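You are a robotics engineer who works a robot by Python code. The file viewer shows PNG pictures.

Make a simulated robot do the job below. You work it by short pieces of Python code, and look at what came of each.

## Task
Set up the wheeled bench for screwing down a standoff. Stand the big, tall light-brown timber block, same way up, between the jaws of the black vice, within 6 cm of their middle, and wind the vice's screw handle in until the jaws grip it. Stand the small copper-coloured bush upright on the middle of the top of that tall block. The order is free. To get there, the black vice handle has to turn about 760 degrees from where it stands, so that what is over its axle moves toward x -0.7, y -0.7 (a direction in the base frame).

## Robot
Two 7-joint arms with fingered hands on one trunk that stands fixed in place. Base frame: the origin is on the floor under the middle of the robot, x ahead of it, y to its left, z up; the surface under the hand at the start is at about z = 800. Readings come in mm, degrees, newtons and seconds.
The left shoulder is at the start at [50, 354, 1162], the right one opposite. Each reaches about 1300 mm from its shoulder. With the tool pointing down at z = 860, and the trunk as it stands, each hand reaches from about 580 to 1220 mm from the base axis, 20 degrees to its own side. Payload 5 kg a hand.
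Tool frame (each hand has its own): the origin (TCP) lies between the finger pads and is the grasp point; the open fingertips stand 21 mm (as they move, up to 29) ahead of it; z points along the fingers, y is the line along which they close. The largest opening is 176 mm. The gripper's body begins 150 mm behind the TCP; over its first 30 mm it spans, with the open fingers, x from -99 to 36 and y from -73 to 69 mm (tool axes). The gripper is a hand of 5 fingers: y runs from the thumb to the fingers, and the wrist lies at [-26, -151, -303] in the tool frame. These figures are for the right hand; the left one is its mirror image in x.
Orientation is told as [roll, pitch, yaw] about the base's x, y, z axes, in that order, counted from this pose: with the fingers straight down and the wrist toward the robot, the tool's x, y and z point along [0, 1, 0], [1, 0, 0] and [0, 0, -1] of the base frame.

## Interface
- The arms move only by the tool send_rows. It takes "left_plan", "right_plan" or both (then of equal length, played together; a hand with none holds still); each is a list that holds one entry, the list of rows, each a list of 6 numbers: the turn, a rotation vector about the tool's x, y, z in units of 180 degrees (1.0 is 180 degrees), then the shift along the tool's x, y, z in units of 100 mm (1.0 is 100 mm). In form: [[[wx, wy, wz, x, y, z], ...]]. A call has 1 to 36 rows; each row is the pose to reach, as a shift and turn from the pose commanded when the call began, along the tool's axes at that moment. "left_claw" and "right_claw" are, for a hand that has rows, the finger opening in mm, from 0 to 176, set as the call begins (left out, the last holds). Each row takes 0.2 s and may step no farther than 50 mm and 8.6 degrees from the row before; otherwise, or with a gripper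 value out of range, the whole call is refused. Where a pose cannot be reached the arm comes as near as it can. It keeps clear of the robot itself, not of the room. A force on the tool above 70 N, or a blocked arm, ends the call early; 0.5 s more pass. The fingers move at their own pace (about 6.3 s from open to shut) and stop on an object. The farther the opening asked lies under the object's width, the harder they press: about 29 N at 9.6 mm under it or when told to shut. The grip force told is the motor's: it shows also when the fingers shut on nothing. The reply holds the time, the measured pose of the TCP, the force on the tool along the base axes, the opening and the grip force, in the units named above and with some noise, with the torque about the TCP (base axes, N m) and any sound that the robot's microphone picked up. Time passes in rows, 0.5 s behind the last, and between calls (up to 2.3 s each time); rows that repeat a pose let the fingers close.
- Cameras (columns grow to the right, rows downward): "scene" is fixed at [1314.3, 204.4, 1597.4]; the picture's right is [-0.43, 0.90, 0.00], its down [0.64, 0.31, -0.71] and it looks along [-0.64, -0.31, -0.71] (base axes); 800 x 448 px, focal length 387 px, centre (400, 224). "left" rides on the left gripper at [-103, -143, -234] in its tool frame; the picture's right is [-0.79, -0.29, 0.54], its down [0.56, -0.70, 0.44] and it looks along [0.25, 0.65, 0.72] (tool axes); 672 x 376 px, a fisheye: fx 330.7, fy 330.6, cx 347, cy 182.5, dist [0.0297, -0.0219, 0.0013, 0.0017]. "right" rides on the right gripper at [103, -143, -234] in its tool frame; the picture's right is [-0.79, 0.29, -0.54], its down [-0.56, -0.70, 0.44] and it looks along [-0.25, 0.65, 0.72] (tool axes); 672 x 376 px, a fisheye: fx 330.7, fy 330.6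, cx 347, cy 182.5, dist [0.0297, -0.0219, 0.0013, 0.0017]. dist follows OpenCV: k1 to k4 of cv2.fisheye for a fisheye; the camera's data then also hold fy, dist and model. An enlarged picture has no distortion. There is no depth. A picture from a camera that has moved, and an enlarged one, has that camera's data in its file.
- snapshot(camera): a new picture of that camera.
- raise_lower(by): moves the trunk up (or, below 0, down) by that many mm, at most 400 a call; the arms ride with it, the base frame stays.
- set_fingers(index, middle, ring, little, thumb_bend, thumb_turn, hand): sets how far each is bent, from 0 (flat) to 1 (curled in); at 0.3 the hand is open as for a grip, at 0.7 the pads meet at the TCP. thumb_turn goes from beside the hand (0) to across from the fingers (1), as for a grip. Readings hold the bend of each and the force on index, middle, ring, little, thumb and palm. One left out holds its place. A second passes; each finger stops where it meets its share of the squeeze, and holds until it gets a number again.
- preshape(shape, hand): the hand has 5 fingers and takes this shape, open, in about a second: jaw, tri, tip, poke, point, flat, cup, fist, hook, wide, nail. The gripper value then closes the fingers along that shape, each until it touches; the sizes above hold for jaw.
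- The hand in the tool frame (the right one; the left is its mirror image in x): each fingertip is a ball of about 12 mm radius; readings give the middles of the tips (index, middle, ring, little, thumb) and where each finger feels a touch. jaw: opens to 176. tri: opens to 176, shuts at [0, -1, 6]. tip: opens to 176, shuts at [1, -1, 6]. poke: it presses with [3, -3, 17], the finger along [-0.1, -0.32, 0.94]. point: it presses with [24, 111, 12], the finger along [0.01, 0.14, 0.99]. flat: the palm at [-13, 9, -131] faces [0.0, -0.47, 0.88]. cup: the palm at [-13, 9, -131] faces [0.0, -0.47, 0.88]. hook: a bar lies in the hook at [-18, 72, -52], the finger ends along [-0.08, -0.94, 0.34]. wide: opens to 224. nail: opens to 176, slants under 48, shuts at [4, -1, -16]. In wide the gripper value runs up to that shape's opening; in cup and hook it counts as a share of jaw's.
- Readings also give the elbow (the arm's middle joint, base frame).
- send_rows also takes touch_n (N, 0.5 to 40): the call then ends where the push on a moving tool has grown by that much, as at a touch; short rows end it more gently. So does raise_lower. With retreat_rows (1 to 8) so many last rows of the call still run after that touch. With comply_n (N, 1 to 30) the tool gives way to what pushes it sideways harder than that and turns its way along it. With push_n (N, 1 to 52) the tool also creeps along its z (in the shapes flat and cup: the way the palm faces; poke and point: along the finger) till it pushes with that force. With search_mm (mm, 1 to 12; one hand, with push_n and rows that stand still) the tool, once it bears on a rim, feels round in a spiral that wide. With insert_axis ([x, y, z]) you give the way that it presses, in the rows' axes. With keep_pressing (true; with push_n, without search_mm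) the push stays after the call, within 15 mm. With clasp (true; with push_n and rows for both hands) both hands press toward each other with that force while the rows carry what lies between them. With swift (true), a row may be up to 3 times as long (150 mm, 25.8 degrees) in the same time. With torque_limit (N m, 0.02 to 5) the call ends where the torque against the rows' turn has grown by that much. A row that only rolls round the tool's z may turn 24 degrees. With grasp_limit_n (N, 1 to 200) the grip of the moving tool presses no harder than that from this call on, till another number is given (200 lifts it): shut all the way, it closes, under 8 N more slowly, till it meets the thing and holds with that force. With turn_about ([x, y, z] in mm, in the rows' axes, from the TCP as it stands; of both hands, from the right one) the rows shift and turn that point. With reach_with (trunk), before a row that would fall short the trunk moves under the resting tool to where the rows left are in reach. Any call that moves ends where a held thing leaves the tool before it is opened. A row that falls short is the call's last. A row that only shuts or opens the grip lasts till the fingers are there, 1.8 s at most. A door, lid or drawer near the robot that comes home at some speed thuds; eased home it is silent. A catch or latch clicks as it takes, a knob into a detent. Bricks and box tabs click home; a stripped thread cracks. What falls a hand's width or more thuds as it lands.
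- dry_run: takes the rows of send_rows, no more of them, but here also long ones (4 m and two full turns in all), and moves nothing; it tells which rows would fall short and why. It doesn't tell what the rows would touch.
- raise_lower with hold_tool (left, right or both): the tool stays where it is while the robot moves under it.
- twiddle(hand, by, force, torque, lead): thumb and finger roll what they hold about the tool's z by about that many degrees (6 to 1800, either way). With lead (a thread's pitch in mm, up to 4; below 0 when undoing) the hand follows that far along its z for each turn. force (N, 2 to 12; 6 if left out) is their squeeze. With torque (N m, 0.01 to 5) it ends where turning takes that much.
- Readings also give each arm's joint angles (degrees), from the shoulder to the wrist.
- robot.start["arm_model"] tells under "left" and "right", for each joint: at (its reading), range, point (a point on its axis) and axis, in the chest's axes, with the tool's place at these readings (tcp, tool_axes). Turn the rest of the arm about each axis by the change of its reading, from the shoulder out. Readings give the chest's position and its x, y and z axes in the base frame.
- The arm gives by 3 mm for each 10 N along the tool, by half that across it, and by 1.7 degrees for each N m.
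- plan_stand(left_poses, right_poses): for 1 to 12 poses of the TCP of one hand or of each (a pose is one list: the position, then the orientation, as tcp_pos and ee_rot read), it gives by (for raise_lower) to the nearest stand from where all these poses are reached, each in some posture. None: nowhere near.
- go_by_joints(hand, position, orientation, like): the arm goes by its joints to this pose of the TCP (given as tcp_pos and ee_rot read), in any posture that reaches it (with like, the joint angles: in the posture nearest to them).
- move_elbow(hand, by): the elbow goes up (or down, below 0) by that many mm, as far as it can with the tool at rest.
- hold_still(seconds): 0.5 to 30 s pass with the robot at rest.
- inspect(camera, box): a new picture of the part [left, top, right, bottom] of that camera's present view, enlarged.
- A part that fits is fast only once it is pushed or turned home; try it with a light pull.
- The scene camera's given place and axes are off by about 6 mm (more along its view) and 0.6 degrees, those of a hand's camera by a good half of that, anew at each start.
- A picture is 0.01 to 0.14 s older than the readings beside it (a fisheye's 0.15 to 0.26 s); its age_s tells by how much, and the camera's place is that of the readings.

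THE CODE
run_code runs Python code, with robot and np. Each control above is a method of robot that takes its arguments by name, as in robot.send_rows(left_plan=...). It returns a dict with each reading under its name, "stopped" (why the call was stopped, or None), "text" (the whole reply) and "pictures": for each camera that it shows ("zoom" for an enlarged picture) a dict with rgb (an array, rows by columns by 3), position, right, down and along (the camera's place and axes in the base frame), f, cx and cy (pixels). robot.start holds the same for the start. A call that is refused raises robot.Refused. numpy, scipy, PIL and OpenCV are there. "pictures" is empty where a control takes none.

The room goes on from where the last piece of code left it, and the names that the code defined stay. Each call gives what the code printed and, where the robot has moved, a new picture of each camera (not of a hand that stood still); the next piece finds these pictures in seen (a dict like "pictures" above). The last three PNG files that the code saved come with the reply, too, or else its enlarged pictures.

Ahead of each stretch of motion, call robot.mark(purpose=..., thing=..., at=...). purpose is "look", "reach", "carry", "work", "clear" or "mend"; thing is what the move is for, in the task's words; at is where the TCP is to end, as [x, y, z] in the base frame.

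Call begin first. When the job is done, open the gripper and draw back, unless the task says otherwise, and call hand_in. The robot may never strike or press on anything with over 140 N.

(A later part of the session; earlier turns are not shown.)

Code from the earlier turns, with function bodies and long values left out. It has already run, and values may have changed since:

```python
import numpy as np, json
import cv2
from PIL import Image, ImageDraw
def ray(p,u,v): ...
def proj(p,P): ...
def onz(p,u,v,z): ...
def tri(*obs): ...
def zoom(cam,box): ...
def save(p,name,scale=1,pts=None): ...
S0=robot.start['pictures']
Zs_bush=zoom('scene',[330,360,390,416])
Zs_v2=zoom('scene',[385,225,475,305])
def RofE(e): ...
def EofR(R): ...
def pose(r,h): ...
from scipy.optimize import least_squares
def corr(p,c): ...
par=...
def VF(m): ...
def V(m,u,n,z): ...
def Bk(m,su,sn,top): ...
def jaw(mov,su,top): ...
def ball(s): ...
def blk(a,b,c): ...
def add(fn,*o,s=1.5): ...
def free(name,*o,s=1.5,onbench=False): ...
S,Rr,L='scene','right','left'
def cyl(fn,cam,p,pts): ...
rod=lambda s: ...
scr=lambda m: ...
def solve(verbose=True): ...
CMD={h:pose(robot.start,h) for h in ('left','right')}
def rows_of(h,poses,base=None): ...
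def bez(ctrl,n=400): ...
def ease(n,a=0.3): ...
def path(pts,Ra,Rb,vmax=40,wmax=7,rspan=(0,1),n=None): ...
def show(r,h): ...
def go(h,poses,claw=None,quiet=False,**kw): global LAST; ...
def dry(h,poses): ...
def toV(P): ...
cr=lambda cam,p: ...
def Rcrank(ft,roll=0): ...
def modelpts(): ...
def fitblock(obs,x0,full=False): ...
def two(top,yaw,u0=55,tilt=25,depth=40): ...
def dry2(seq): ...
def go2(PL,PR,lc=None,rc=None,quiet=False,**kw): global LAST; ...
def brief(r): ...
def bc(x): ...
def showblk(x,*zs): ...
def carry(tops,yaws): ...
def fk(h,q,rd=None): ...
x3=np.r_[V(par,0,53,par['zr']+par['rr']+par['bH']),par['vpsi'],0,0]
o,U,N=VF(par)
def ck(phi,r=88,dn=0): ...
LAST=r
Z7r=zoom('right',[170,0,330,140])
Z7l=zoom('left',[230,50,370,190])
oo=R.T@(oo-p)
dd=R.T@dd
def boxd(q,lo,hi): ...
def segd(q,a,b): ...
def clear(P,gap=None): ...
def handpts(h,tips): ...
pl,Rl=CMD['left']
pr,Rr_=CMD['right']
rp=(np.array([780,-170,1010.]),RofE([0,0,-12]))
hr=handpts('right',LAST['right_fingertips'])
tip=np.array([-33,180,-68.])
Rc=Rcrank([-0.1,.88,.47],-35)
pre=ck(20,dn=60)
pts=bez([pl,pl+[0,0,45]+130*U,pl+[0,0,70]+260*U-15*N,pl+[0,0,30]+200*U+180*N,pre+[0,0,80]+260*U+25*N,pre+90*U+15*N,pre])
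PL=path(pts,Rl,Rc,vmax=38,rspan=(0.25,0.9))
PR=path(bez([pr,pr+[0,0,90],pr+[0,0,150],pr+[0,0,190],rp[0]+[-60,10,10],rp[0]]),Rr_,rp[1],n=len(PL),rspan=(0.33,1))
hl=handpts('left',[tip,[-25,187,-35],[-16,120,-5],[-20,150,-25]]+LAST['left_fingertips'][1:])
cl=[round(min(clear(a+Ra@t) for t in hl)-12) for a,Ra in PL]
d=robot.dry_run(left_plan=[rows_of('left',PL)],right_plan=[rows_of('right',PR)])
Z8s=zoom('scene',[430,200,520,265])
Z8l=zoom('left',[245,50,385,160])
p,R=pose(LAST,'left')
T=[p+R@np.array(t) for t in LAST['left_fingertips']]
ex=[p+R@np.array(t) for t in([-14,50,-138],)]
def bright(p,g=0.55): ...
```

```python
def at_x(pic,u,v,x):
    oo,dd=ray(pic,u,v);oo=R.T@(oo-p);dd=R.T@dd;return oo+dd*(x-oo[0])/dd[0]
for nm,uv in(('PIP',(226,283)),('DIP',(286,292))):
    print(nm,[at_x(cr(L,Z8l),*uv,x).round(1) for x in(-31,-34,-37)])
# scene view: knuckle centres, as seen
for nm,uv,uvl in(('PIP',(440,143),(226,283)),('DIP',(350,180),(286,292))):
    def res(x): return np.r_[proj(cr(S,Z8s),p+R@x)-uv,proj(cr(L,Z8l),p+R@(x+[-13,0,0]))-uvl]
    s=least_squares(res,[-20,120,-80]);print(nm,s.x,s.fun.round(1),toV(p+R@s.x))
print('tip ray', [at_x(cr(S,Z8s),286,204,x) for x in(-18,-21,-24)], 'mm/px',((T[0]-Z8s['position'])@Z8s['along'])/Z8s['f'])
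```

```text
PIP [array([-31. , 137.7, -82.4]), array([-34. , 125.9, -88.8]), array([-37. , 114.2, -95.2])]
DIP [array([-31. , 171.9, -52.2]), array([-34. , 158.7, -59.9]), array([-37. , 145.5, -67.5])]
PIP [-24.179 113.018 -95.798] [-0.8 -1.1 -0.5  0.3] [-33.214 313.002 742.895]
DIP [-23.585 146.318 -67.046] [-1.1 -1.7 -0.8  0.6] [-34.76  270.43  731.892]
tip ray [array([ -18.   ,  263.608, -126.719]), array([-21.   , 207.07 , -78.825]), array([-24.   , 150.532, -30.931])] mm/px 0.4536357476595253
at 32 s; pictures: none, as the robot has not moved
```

```python
tip=np.array(LAST['left_fingertips'][0]);Rc=Rcrank([0.02,.74,.67],-35)
PITCH=10.5;PH0=47.6;RC=88
def ck(phi,r=None,dn=0):
    r=r or RC
    return V(par,-r*np.sin(np.radians(phi)),par['gap']+par['dh']-12+dn-PITCH*max(0,phi-PH0)/360,par['zs']+r*np.cos(np.radians(phi)))-Rc@tip
pl,Rl=CMD['left']
t_now=pl+Rl@tip
tp=np.vstack([bez([t_now,ck(18,dn=40)+Rc@tip,ck(14,dn=0)+Rc@tip,ck(20)+Rc@tip,ck(34)+Rc@tip])]+[ck(a)+Rc@tip for a in np.arange(34.5,110,0.5)])
ps=[(q-Rq@tip,Rq) for q,Rq in path(tp,Rl,Rc,vmax=13,wmax=5,rspan=(0,0.24))]
print(len(ps))
d=dry('left',ps+[(ck(a),Rc) for a in range(140,500,30)])
d2=dry('left',[ps[5],ps[-1]]+[(ck(a),Rc) for a in range(140,900,30)])
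if d['text'].startswith('every row') and d2['text'].startswith('every row'):
    robot.mark(purpose='reach',thing="vice's screw handle",at=[float(x) for x in ck(34)])
    r=robot.set_fingers(hand='left',middle=0.85,ring=0.85,little=0.85);LAST=r;print(r['left_fingertips'])
    robot.mark(purpose='work',thing="vice's screw handle",at=[float(x) for x in ps[-1][0]])
    r=go('left',ps)
```

```text
21
every row is in reach
left fingertips at the last pose, as now bent (base frame): [[502.0, -75.0, 636.0], [460.0, -66.0, 530.0], [477.0, -45.0, 519.0], [491.0, -13.0, 519.0], [332.0, -37.0, 460.0]]
every row is in reach
left fingertips at the last pose, as now bent (base frame): [[559.0, -36.0, 580.0], [517.0, -27.0, 473.0], [533.0, -6.0, 462.0], [548.0, 26.0, 462.0], [388.0, 2.0, 404.0]]
[[-21.2, 168.5, -43.4], [18.9, 29.7, -0.6], [50.1, 28.1, -5.6], [80.2, 33.6, -14.7], [0.3, -75.5, 4.5]]
t 37.9 stopped None
  left tcp_pos [381.2, -44.1, 506.2]
  left ee_rot [-43.4, -34.0, -18.6]
  left contact_force [0.1, 0.4, -0.5]
  left torque [-0.03, 0.0, -0.01]
  left gripper_width 243.7
  left grasp_force 0.1
  left bend [0.0, 0.85, 0.85, 0.79, 0.52, 0.98]
  left finger forces [0.0, 0.0, 0.0, 0.0, 0.0, 0.0]
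  left fingertips [[-21.3, 176.2, -53.4], [16.0, -22.8, -48.2], [42.1, -27.6, -55.8], [64.2, -16.2, -42.5], [0.3, -75.5, 4.5]]
  left joint angles [-9.0, 32.2, -48.2, 111.0, 19.1, 5.7, 23.9]
  left elbow [-44.6, 598.8, 735.9]
  * left joints allow a turn about the tool's z of [260.0, -60.0]
  chest [46.9, 0.2, 1165.6]
at 38 s; pictures: scene, left
```

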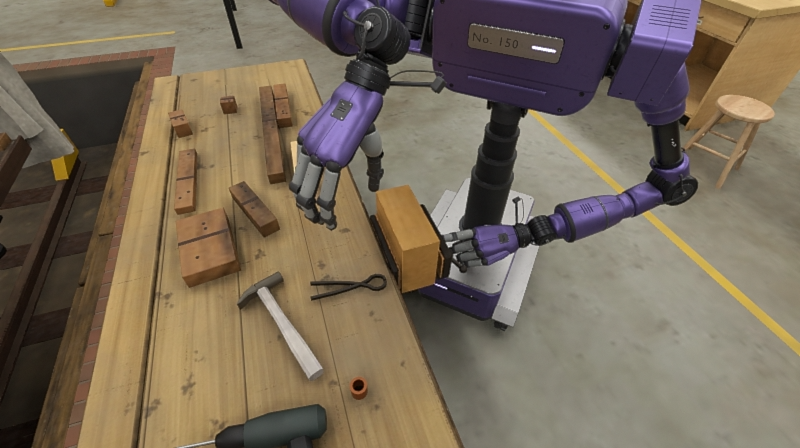

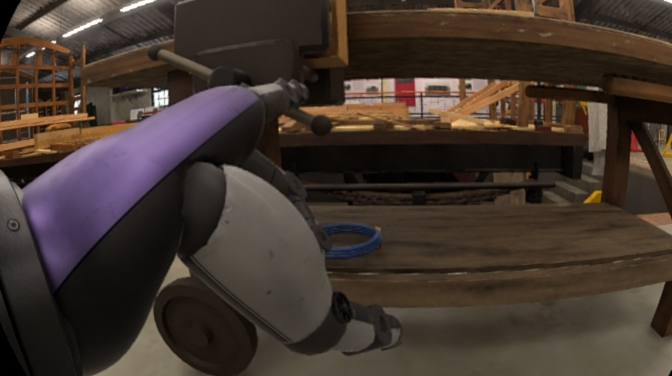

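```python
def barpts(ang,adv):
    a=np.radians(59.4+ang);n=par['gap']+par['dh']-adv
    return [V(par,-s*par['Lb']*np.sin(a),n,par['zs']+s*par['Lb']*np.cos(a)) for s in(1,-1)]
def fitbar(obs,a0,adv0,fixadv=False):
    def res(x): return np.r_[np.concatenate([proj(cr(c,p),barpts(*x)[i])-[u,v] for i,c,p,u,v in obs]),(x[1]-adv0)*(10 if fixadv else 0.05)]
    s=least_squares(res,[a0,adv0]);print('turned, advance',s.x,s.fun.round(1));return s.x
fitbar([(0,L,seen['left'],321,125),(1,L,seen['left'],156,50)],60,1.7,True)
p,R=pose(LAST,'left');q=toV(p+R@np.array(LAST['left_fingertips'][0]));print(q,np.degrees(np.arctan2(-q[0],q[2]-par['zs'])),np.hypot(q[0],q[2]-par['zs']))
tip0=tip.copy();tip1=np.array([-21.3,172.5,-48.5])
def arc(a0,a1,step=15,acc=0.15):
    for n in range(2,100):
        s=ease(n,acc)
        if np.diff(np.r_[0,s]).max()*(a1-a0)<=step: return a0+s*(a1-a0)
A=arc(109.5,330,13,0.2);ps=[]
for i,a in enumerate(A):
    tip=tip0+(tip1-tip0)*min(1,(i+1)/6);ps.append((ck(a),Rc))
robot.mark(purpose='work',thing="vice's screw handle",at=[float(x) for x in ps[-1][0]])
r=go('left',ps)
Z9l=zoom('left',[220,40,440,220]);save(bright(cr(L,Z9l)),'a.png',pts=barpts(330-PH0,8))
Z9s=zoom('scene',[390,210,510,300]);save(bright(cr(S,Z9s),0.8),'b.png',pts=barpts(330-PH0,8))
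```

```text
turned, advance [58.028  1.7  ] [ 1.   1.7 -0.5  1.2  0. ]
[-75.247 180.253 649.029] 103.295138439109 77.31945559314059
t 42.4 stopped None
  left tcp_pos [473.8, 37.7, 604.7]
  left ee_rot [-43.6, -33.4, -18.2]
  left contact_force [1.3, 1.1, -1.6]
  left torque [-0.19, 0.36, 0.1]
  left gripper_width 238.7
  left grasp_force 1.2
  left bend [0.0, 0.85, 0.85, 0.85, 0.52, 0.98]
  left finger forces [1.9, 0.0, 0.0, 0.1, 0.1, 0.1]
  left fingertips [[-17.4, 172.0, -48.3], [16.0, -22.8, -48.2], [42.1, -27.5, -55.8], [60.4, -24.4, -67.0], [0.3, -75.5, 4.5]]
  left joint angles [-1.7, 43.0, -43.4, 121.1, 24.2, -1.5, 33.8]
  left elbow [22.8, 675.3, 780.9]
  * left_touch [[-29.1, 162.3, -54.9], None, None, None, None]
  * left joints allow a turn about the tool's z of [260.0, -80.0]
  chest [47.1, 0.3, 1165.6]
at 43 s; pictures: scene, left, a.png, b.png
```

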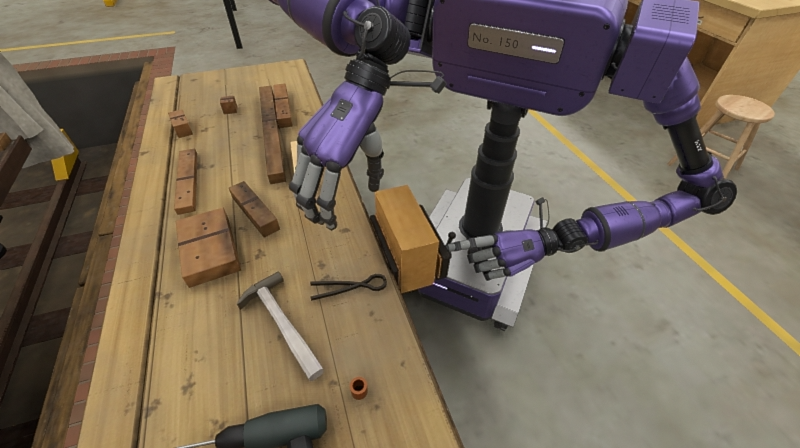

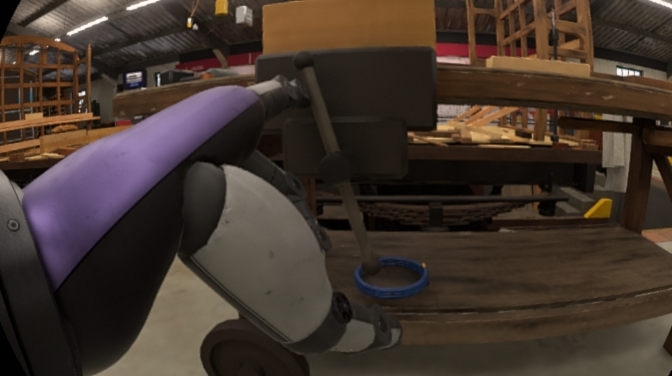

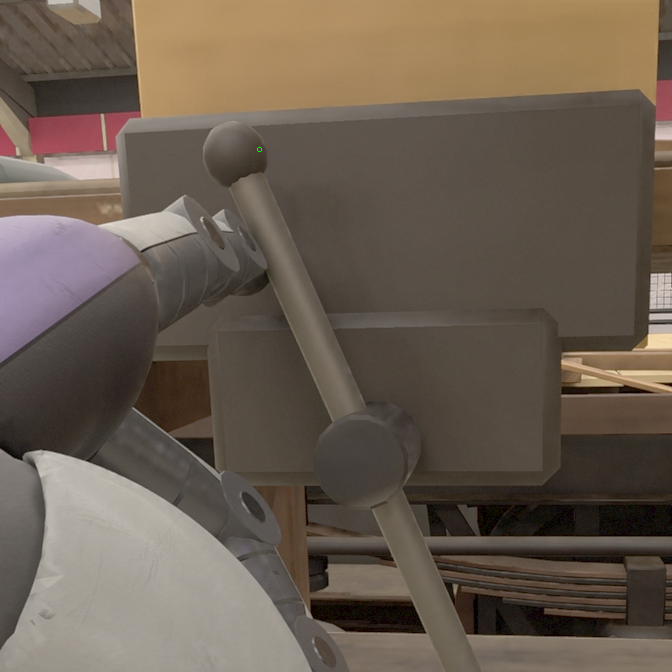

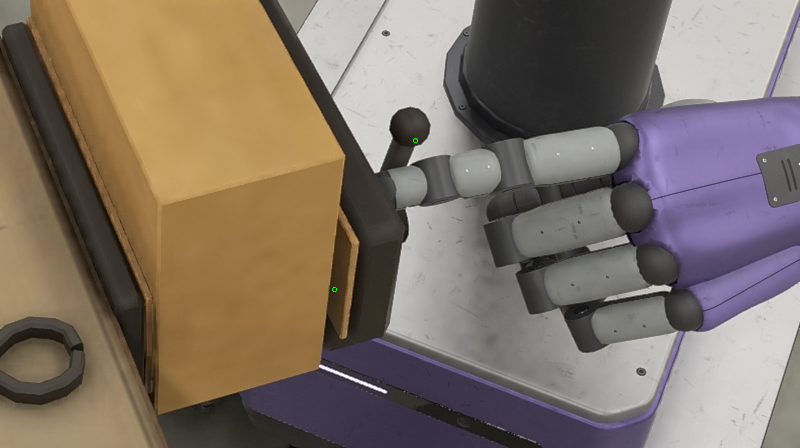

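```python
fitbar([(0,S,Z9s,410,127)],283,8)
def jawgap(pic,cam,obs):
    s=least_squares(lambda g:np.concatenate([proj(cr(cam,pic),V(par,su*par['vw'],g[0],par['vz']-(1-top)*par['vh']))-[u,v] for su,top,u,v in obs]),[110.]);print('gap',s.x,s.fun.round(1));return s.x[0]
jawgap(Z9s,S,[(1,1,352,243),(1,0,343,339)])
jawgap(Zs_v2,S,[(1,1,472,188),(1,0,461,294)])
jawgap(Z9s,S,[(1,1,153,295)])
p,R=pose(LAST,'left')
for t in (LAST['left_fingertips'][0],LAST['left_touch'][0]):
    q=toV(p+R@np.array(t));print(q,np.degrees(np.arctan2(-q[0],q[2]-par['zs'])),np.hypot(q[0],q[2]-par['zs']))
x3=fitblock([((1,-1,1),S,Z9s,160,203),((1,1,1),S,Z9s,345,155),((1,1,0),S,Z9s,321,370),((1,-1,0),S,Z9s,158,414)],x3)
```

```text
turned, advance [286.551   8.115] [ 0. -0.  0.]
gap [111.999] [ 1.8  0.1 -1.7  0.7]
gap [118.928] [ 1.6 -2.2 -2.2  0.5]
gap [0.096] [0.6 2.3]
[ 48.986 171.704 738.601] -34.30702553244713 86.91178869082994
[ 38.627 183.461 743.988] -26.587820389360914 86.30501277972998
top centre,yaw,roll,pitch [642.451 -99.863 880.208  44.474   0.      0.   ] in vice frame [ -0.413  50.852 880.208] res [ 0.6 -0.6  0.6  0.7 -0.6 -0.8 -0.7  0.7]
at 43 s; pictures: none, as the robot has not moved
```

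```python
A=arc(330,785,15,0.12);print(len(A))
ps=[]
for i,a in enumerate(A):
    PITCH=10.5+(9.8-10.5)*min(1,(i+1)/8);ps.append((ck(a),Rc))
robot.mark(purpose='work',thing="vice's screw handle",at=[float(x) for x in ps[-1][0]])
r=go('left',ps)
def lookvice(ang):
    global Zl,Zs
    Zl=zoom('left',[130,0,400,200]);save(bright(cr(L,Zl)),'a.png',pts=barpts(ang,ang/36))
    Zs=zoom('scene',[390,210,510,300]);save(bright(cr(S,Zs),0.8),'b.png',pts=barpts(ang,ang/36))
lookvice(785-PH0)
```

```text
34
t 50.1 stopped None
  left tcp_pos [395.3, -59.4, 568.6]
  left ee_rot [-43.3, -34.4, -18.6]
  left contact_force [-1.4, 0.1, 3.0]
  left torque [0.11, -0.36, -0.01]
  left gripper_width 238.6
  left grasp_force 1.8
  left bend [0.0, 0.85, 0.85, 0.85, 0.52, 0.98]
  left finger forces [2.5, 0.0, 0.0, 0.0, 0.0, 0.1]
  left fingertips [[-18.1, 171.5, -49.0], [16.0, -22.8, -48.2], [42.1, -27.5, -55.8], [60.4, -24.4, -67.0], [0.3, -75.5, 4.5]]
  left joint angles [-9.9, 30.8, -45.6, 118.5, 13.0, -2.3, 29.3]
  left elbow [-50.5, 583.5, 730.6]
  * left_touch [[-15.0, 158.2, -47.9], None, None, None, None]
  * left joints allow a turn about the tool's z of [270.0, -60.0]
  chest [46.7, 0.2, 1165.7]
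at 51 s; pictures: scene, left, a.png, b.png
```

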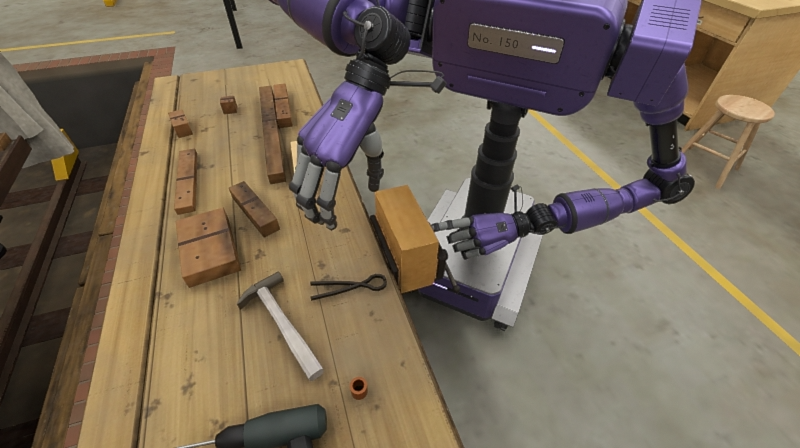

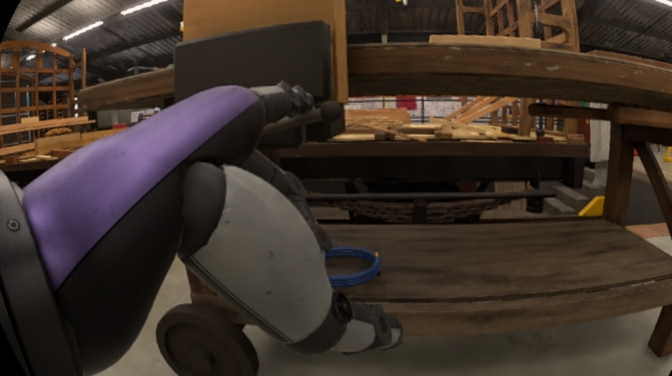

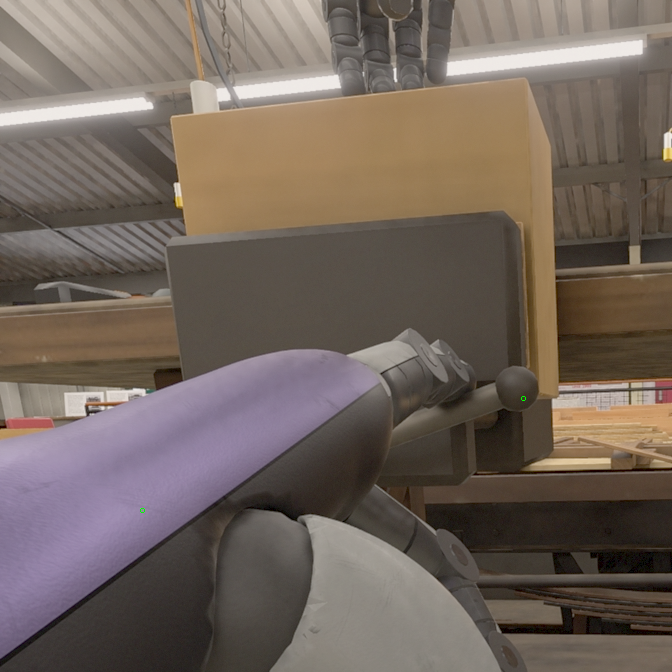

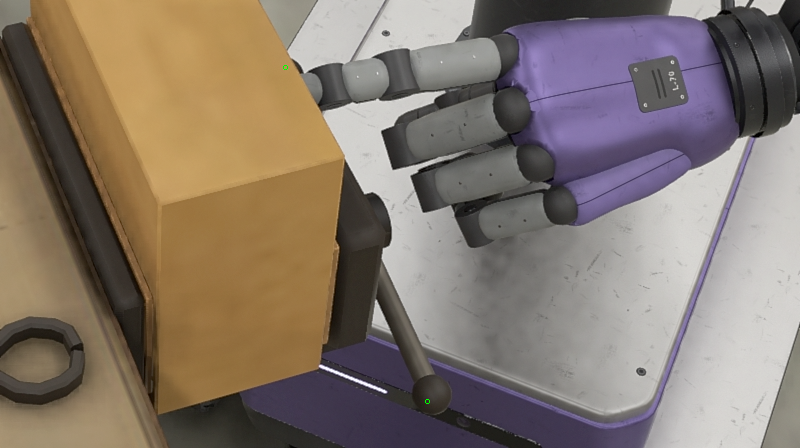

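```python
fitbar([(1,S,Zs,432,394)],738,19);jawgap(Zs,S,[(1,1,335,247),(1,0,326,344)])
PITCH=9.6
A=np.arange(788,861,3.0);ps=[(ck(a),Rc) for a in A]
robot.mark(purpose='work',thing="vice's screw handle",at=[float(x) for x in ck(815)])
r=go('left',ps,touch_n=12)
def where():
    p,R=pose(LAST,'left')
    for nm,t in (('nominal',tip),('tip',LAST['left_fingertips'][0]),('touch',(LAST.get('left_touch') or [None])[0])):
        if t is None: continue
        q=toV(p+R@np.array(t));print(nm,q,np.degrees(np.arctan2(-q[0],q[2]-par['zs'])),np.hypot(q[0],q[2]-par['zs']))
where();lookvice(770)
```

```text
turned, advance [742.281  19.725] [0. 0. 0.]
gap [102.031] [ 1.4  0.8 -1.1  0.3]
t 56.1 stopped stopped in row 24 (left hand): the force on the tool changed by as much as was asked; the commanded pose now lies on the row's line, as far along as the tool got
  left tcp_pos [404.1, -51.5, 478.7]
  left ee_rot [-40.3, -37.7, -21.9]
  left contact_force [-2.3, -3.4, 7.8]
  left torque [0.3, -0.99, -0.37]
  left gripper_width 232.9
  left grasp_force 4.3
  left bend [0.0, 0.85, 0.85, 0.85, 0.52, 0.98]
  left finger forces [8.0, 0.0, 0.0, 0.0, 0.0, 0.1]
  left fingertips [[-18.9, 167.5, -41.6], [16.0, -22.8, -48.2], [42.1, -27.5, -55.8], [60.4, -24.4, -67.0], [0.3, -75.5, 4.5]]
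  left joint angles [-4.8, 30.8, -50.5, 105.0, 12.0, 10.2, 28.3]
  left elbow [-16.6, 583.3, 725.7]
  * left_touch [[-10.2, 157.9, -46.4], None, None, None, None]
  * left joints allow a turn about the tool's z of [250.0, -60.0]
  * stopped in row 24 (left hand) the force on the tool changed by as much as was asked; the commanded pose now lies on the row's line, as far along as the tool got
  chest [46.6, 0.2, 1165.7]
nominal [-79.646 162.414 624.356] 118.05899334170198 90.25431900070781
tip [-81.983 161.183 615.906] 121.83632812597132 96.50043841240742
touch [-75.547 170.895 608.48 ] 127.67166298346095 95.44504538861145
at 56 s; pictures: scene, left, a.png, b.png
```

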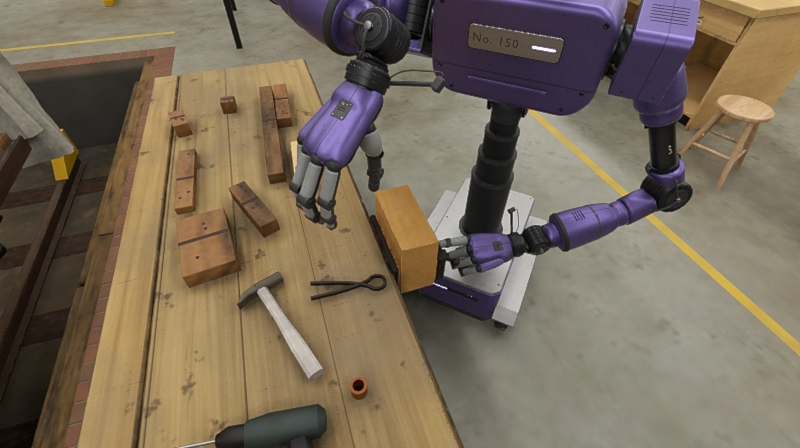

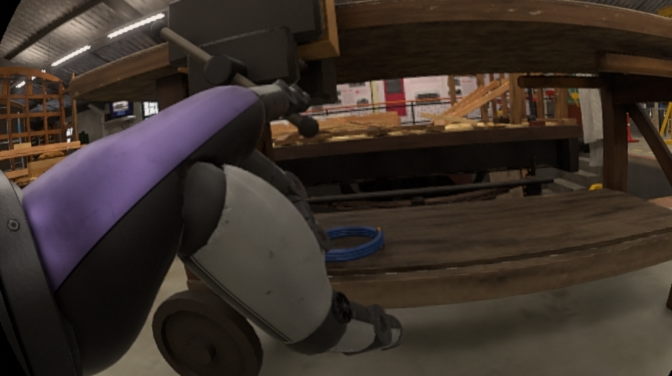

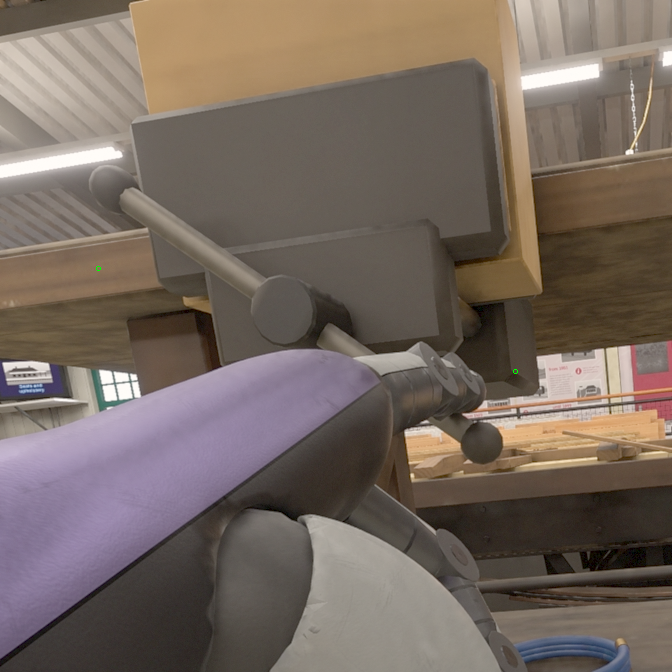

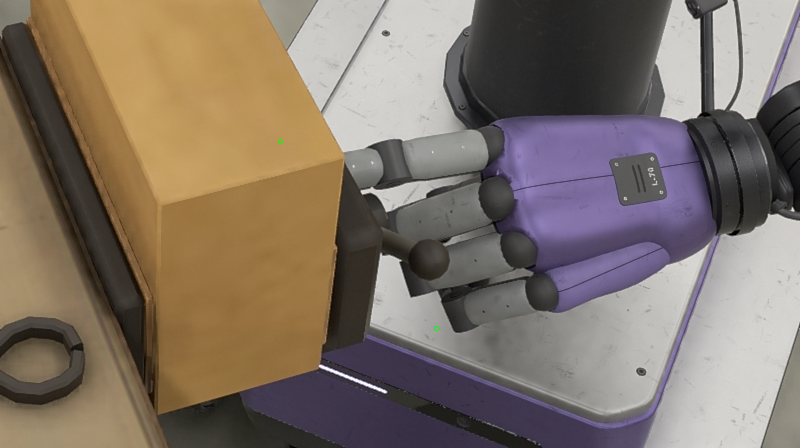

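```python
fitbar([(1,S,Zs,429,259),(1,L,Zl,113,189),(0,L,Zl,482,442)],790,21);jawgap(Zs,S,[(1,1,333,248),(1,0,324,345)])
Zs_prev=Zs
Za=zoom('scene',[362,205,422,300]);Zb=zoom('right',[60,250,260,376]);Zc=zoom('scene',[385,255,445,297])
save(bright(Za,0.8),'a.png');save(bright(Zb,0.8),'b.png');save(bright(Zc,0.8),'c.png')
```

```text
turned, advance [790.234  18.968] [ 3.   0.   2.   1.5  2.3  2.8 -0.1]
gap [100.79] [ 1.2  0.4 -1.2 -0.1]
at 56 s; pictures: a.png, b.png, c.png
```

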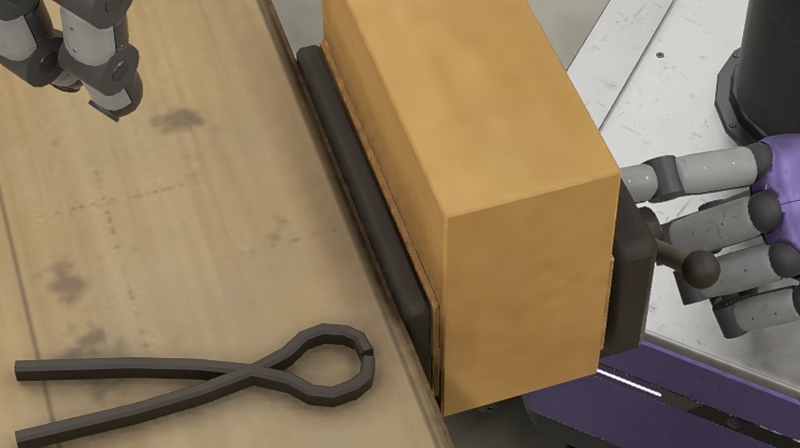

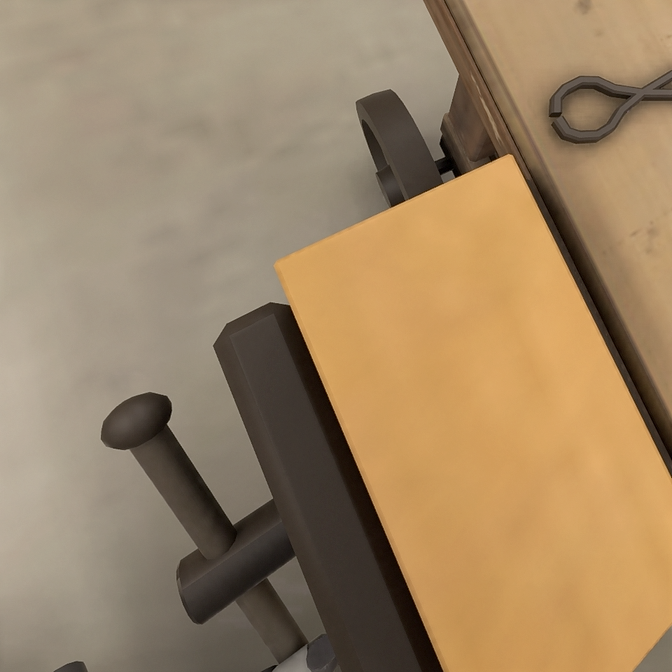

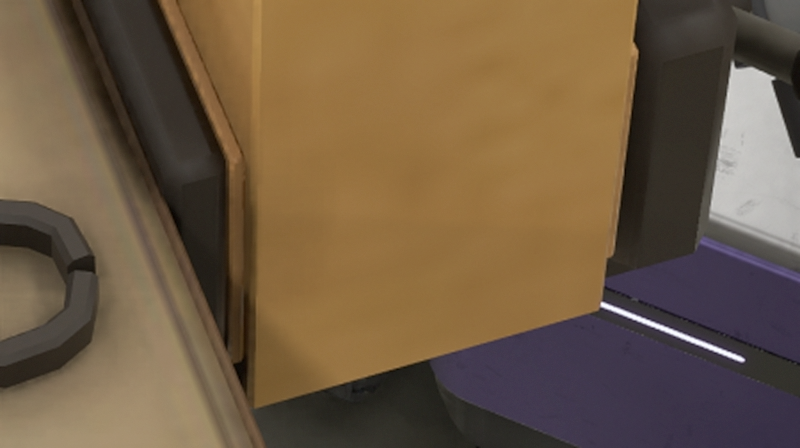

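```python
def recmd(lo,hi):
    pm=np.array(LAST['left_tcp_pos']);aa=np.arange(lo,hi,0.1);dd=[np.linalg.norm(ck(a)-pm) for a in aa];a=aa[int(np.argmin(dd))]
    CMD['left']=(ck(a),Rc);print('cmd phi',a,min(dd));return a
a_=recmd(800,860)
ps=[(ck(a),Rc) for a in a_+2.5*np.arange(1,15)]
robot.mark(purpose='work',thing="vice's screw handle",at=[float(x) for x in ck(a_+20)])
r=go('left',ps,touch_n=11)
where();lookvice(790)
```

```text
cmd phi 847.0000000000107 4.166308556464965
t 58.0 stopped stopped in row 7 (left hand): the force on the tool changed by as much as was asked; the commanded pose now lies on the row's line, as far along as the tool got
  left tcp_pos [412.6, -46.5, 471.4]
  left ee_rot [-37.2, -40.6, -25.4]
  left contact_force [-0.8, -4.4, 7.9]
  left torque [0.36, -1.02, -0.41]
  left gripper_width 232.1
  left grasp_force 4.1
  left bend [0.01, 0.85, 0.85, 0.85, 0.52, 0.98]
  left finger forces [8.9, 0.0, 0.1, 0.1, 0.0, 0.0]
  left fingertips [[-18.8, 167.6, -42.9], [16.0, -22.8, -48.2], [42.1, -27.5, -55.8], [60.4, -24.4, -67.0], [0.3, -75.5, 4.5]]
  left joint angles [-2.5, 31.6, -52.2, 102.7, 10.7, 13.3, 27.7]
  left elbow [2.8, 594.4, 727.1]
  * left_touch [[-9.6, 157.9, -46.9], None, None, None, None]
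  * left joints allow a turn about the tool's z of [250.0, -70.0]
  * stopped in row 7 (left hand) the force on the tool changed by as much as was asked; the commanded pose now lies on the row's line, as far along as the tool got
  chest [46.6, 0.2, 1165.7]
nominal [-81.05  163.329 622.768] 118.51885486873289 92.24293869332963
tip [-82.307 162.703 615.045] 122.16650715515478 97.23179490047906
touch [-75.091 171.465 606.928] 128.5705788170362 96.04360819762822
at 58 s; pictures: scene, left, a.png, b.png
```

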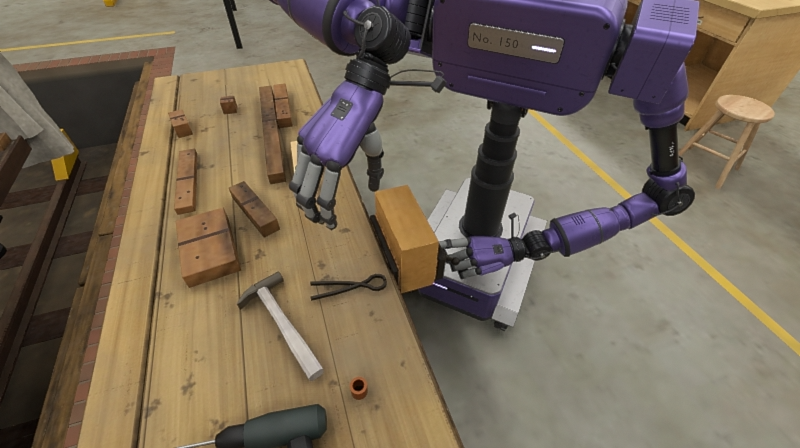

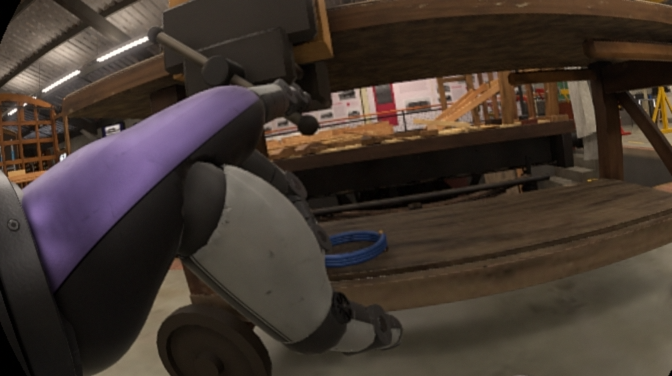

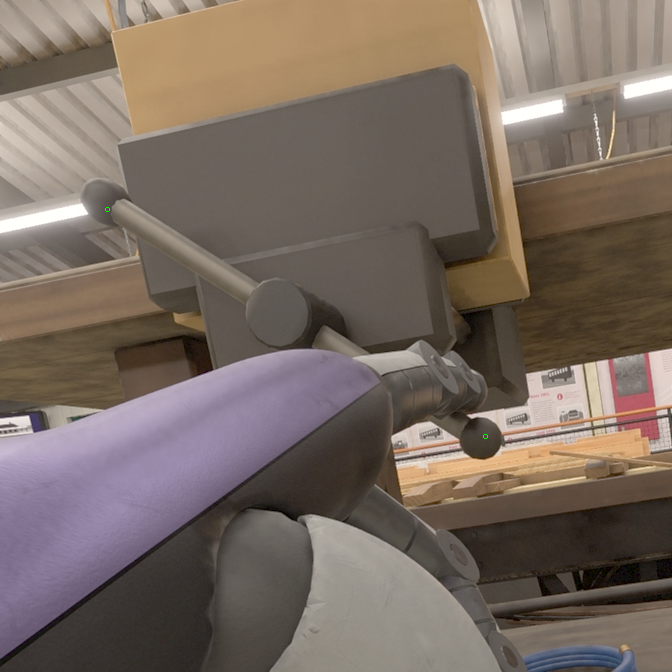

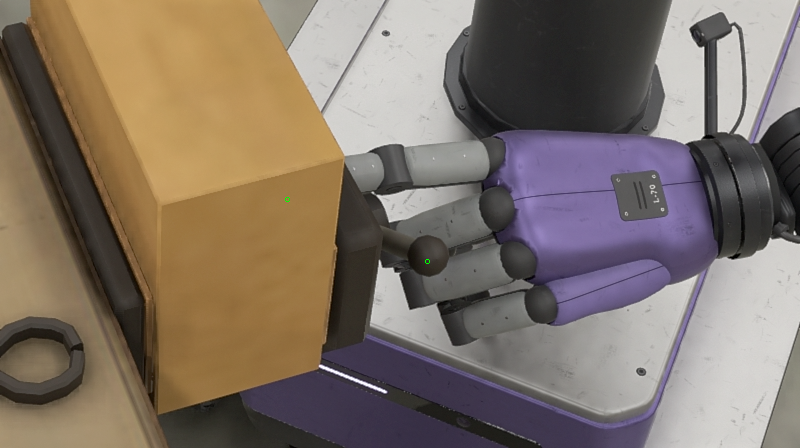

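```python
fitbar([(1,S,Zs,428,256)],791,20)
def shift(a,b,u,v,w=22):
    A=cv2.cvtColor(a['rgb'],cv2.COLOR_RGB2GRAY);B=cv2.cvtColor(b['rgb'],cv2.COLOR_RGB2GRAY)
    p1,st,e=cv2.calcOpticalFlowPyrLK(A,B,np.float32([[[u,v]]]),None,winSize=(w,w),maxLevel=1);return (p1[0,0]-[u,v]).round(2)
for nm,uv in dict(topN=(345,155),topF=(160,203),botN=(321,370),botF=(158,412),fixjaw=(20,25),pincer=(80,347),screw=(641,371)).items():
    print(nm,shift(Z9s,Zs_prev,*uv),shift(Z9s,Zs,*uv))
Zt=zoom('scene',[365,178,455,298]);Zb2=zoom('right',[90,250,240,376])
x4=np.r_[V(par,0,49.5,880.2),par['vpsi'],0,0]
Zu=zoom('right',[190,62,246,118])
showblk(x4,(Zt,S),(Zb2,Rr));save(cr(Rr,Zu),'c.png',pts=[[par['ux'],par['uy'],par['uz']],[par['ux'],par['uy'],par['zb']]])
```

```text
turned, advance [791.321  20.953] [ 0. -0.  0.]
topN [ 52.32 -21.77] [ 40.87 -14.74]
topF [-0.27  0.15] [-0.27  0.17]
botN [-0.06 -0.04] [-0.08 -0.03]
botF [0.03 0.02] [0.01 0.01]
fixjaw [-0.   -0.01] [ 0.01 -0.  ]
pincer [-0.02 -0.01] [-0.01 -0.  ]
screw [ 0.02 -0.04] [ 0.02 -0.  ]
a [((-1, -1, 0), [278.0, 214.0]), ((-1, -1, 1), [269.0, 51.0]), ((-1, 1, 0), [386.0, 187.0]), ((-1, 1, 1), [390.0, 24.0]), ((1, -1, 0), [367.0, 431.0]), ((1, -1, 1), [370.0, 272.0]), ((1, 1, 0), [489.0, 397.0]), ((1, 1, 1), [508.0, 236.0])]
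b [((-1, -1, 0), [647.0, 607.0]), ((-1, -1, 1), [791.0, 700.0]), ((-1, 1, 0), [438.0, 809.0]), ((-1, 1, 1), [503.0, 1045.0]), ((1, -1, 0), [452.0, 198.0]), ((1, -1, 1), [503.0, 117.0]), ((1, 1, 0), [225.0, 312.0]), ((1, 1, 1), [175.0, 268.0])]
at 58 s; pictures: a.png, b.png, c.png
```

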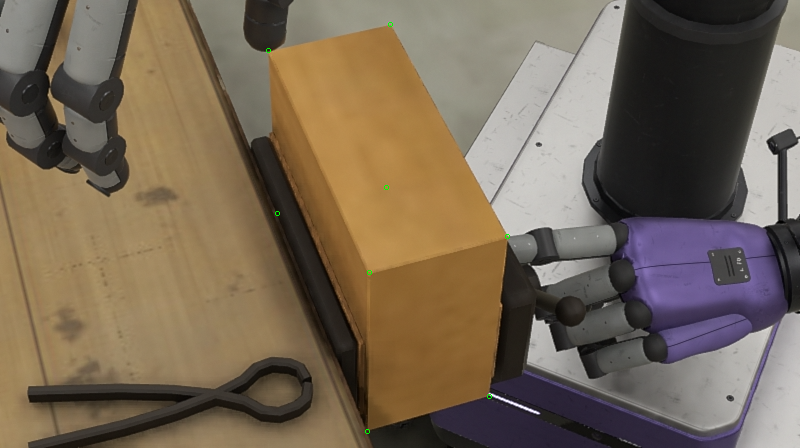

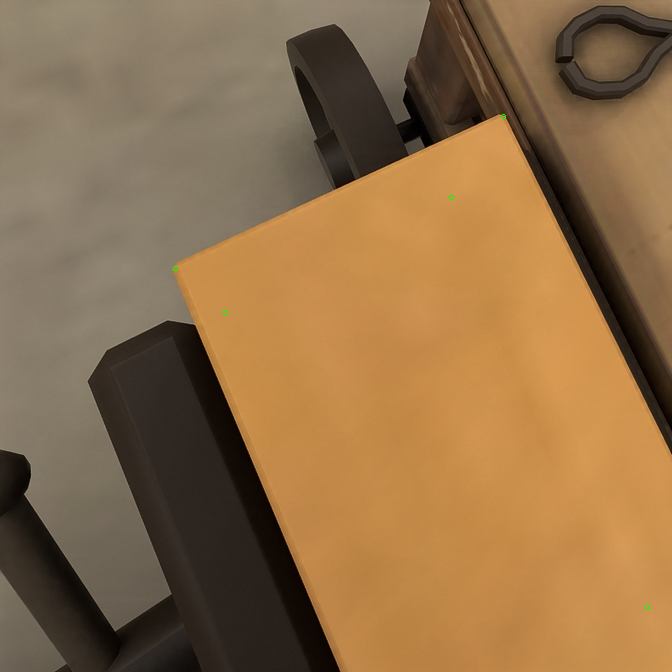

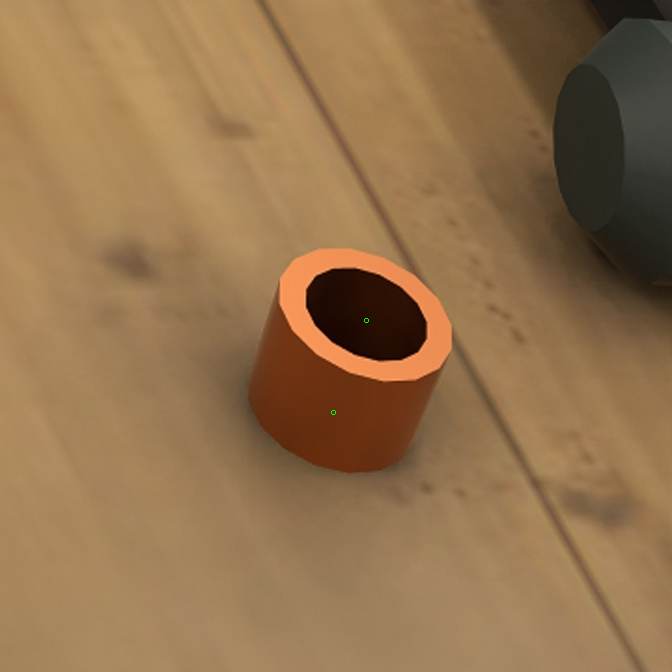

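```python
Zs_v2n=zoom('scene',[385,225,475,305])
A=bright(Zs_v2,0.5)['rgb'][130:330,420:580];B=bright(Zs_v2n,0.5)['rgb'][130:330,380:540]
Image.fromarray(np.hstack([A,B])).resize((1280,800),Image.BICUBIC).save('a.png')
Zc=zoom('scene',[385,255,445,297])
C=bright(Zc,0.7)['rgb']
Image.fromarray(np.hstack([C[120:420,190:310],C[20:320,570:690]])).resize((720,900),Image.BICUBIC).save('b.png')
q=cr(S,Zc)
for nm,P_ in dict(lin_top=V(par,par['vw'],0,par['vz']),lin_bot=V(par,par['vw'],0,par['vz']-par['vh']),blk0=V(par,114.4,0,700.2),blk2=V(par,114.4,2,700.2),blk97=V(par,114.4,97,700.2),blk99=V(par,114.4,99,700.2),ml98=V(par,par['vw'],98,par['vz']-par['vh']),ml102=V(par,par['vw'],102,par['vz']-par['vh'])).items(): print(nm,proj(q,P_))
```

```text
lin_top [245.016 157.061]
lin_bot [242.539 362.363]
blk0 [248.033 411.458]
blk2 [255.385 409.357]
blk97 [597.335 311.657]
blk99 [604.385 309.642]
ml98 [598.094 261.846]
ml102 [612.287 257.833]
at 58 s; pictures: a.png, b.png
```

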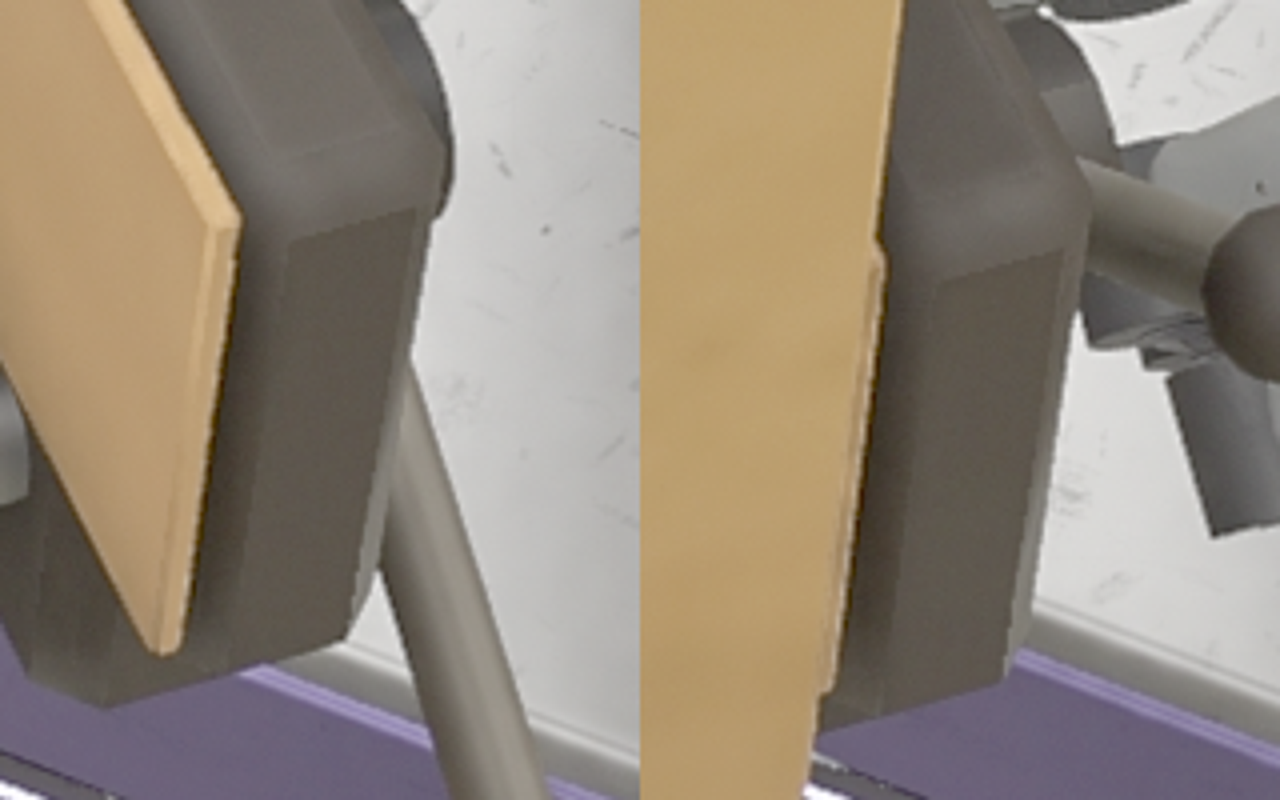

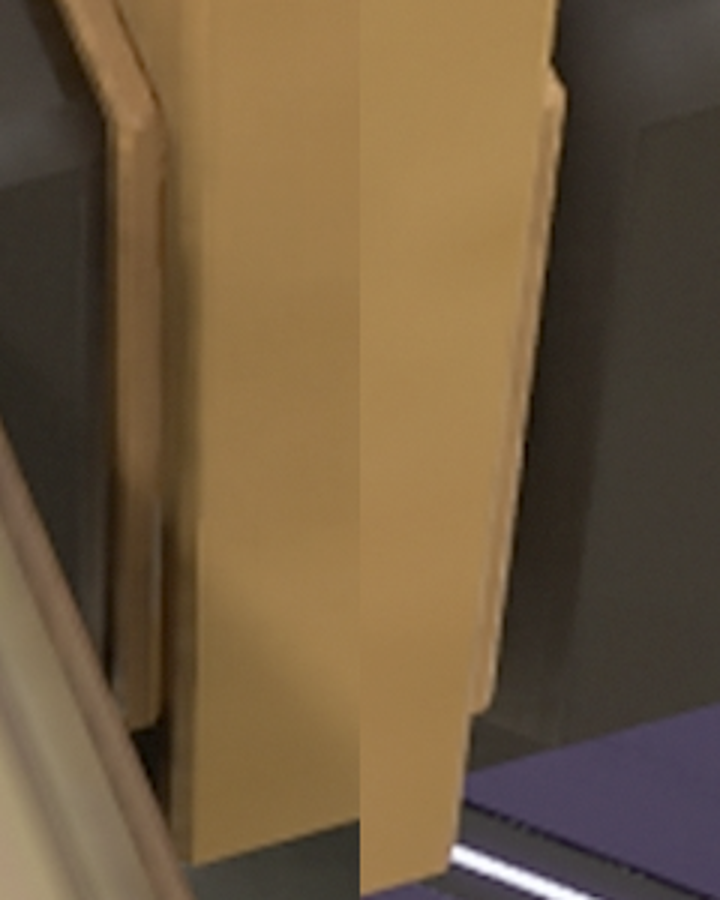

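```python
add(lambda m:np.array([m['ux'],m['uy'],m['uz']]),(Rr,Zu,366,314.5),s=3)
solve(False);print({k:round(par[k],1) for k in('ux','uy','uz','zb','vx','vy','vz')})
q=cr(S,Zs_bush);print('dia',np.linalg.norm(onz(q,318,208,par['uz'])-onz(q,457,199,par['uz'])))
Sn=robot.snapshot(camera='scene')['pictures']['scene'];Rn=robot.snapshot(camera='right')['pictures']['right']
def ortho(pic,z,x0,x1,y0,y1,s=2):
    ys=np.arange(y1,y0,-1/s);xs=np.arange(x1,x0,-1/s);Y,X=np.meshgrid(ys,xs)
    d=np.stack([X,Y,np.full_like(X,z)],-1)-pic['position']
    x,y,zz=d@pic['right'],d@pic['down'],d@pic['along']
    if pic.get('model')=='fisheye':
        r_=np.hypot(x,y);th=np.arctan2(r_,zz);k=pic['dist'];g=th*(1+k[0]*th**2+k[1]*th**4+k[2]*th**6+k[3]*th**8)/r_
    else: g=1/zz
    return cv2.remap(pic['rgb'],(pic['cx']+pic['f']*g*x).astype(np.float32),(pic['cy']+pic['f']*g*y).astype(np.float32),cv2.INTER_CUBIC)
Zd=zoom('right',[170,0,370,140])
im=Image.fromarray(np.hstack([ortho(cr(L,S0['left']),830,950,1300,-150,150),ortho(cr(Rr,Zd),830,950,1300,-150,150)]))
dr=ImageDraw.Draw(im)
for off in(0,600):
    for yaw,col in((0,'red'),(20,'lime')):
        Rb=RofE([0,0,yaw]);pb=np.array([par['ux'],par['uy'],0])-Rb@[-4.5,1,0]
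        for t in([10,50,0],[-19,50,0],[-48,50,0],[-74,52,0],[0,-52,0]):
            P_=pb+Rb@t;u=(150-P_[1])*2+off;v=(1300-P_[0])*2;dr.ellipse([u-24,v-24,u+24,v+24],outline=col)
im.save('a.png')
```

```text
{'ux': np.float64(1068.4), 'uy': np.float64(1.9), 'uz': np.float64(831.0), 'zb': np.float64(801.4), 'vx': np.float64(678.6), 'vy': np.float64(-135.4), 'vz': np.float64(800.7)}
dia 33.80898155326941
at 58 s; pictures: a.png
```

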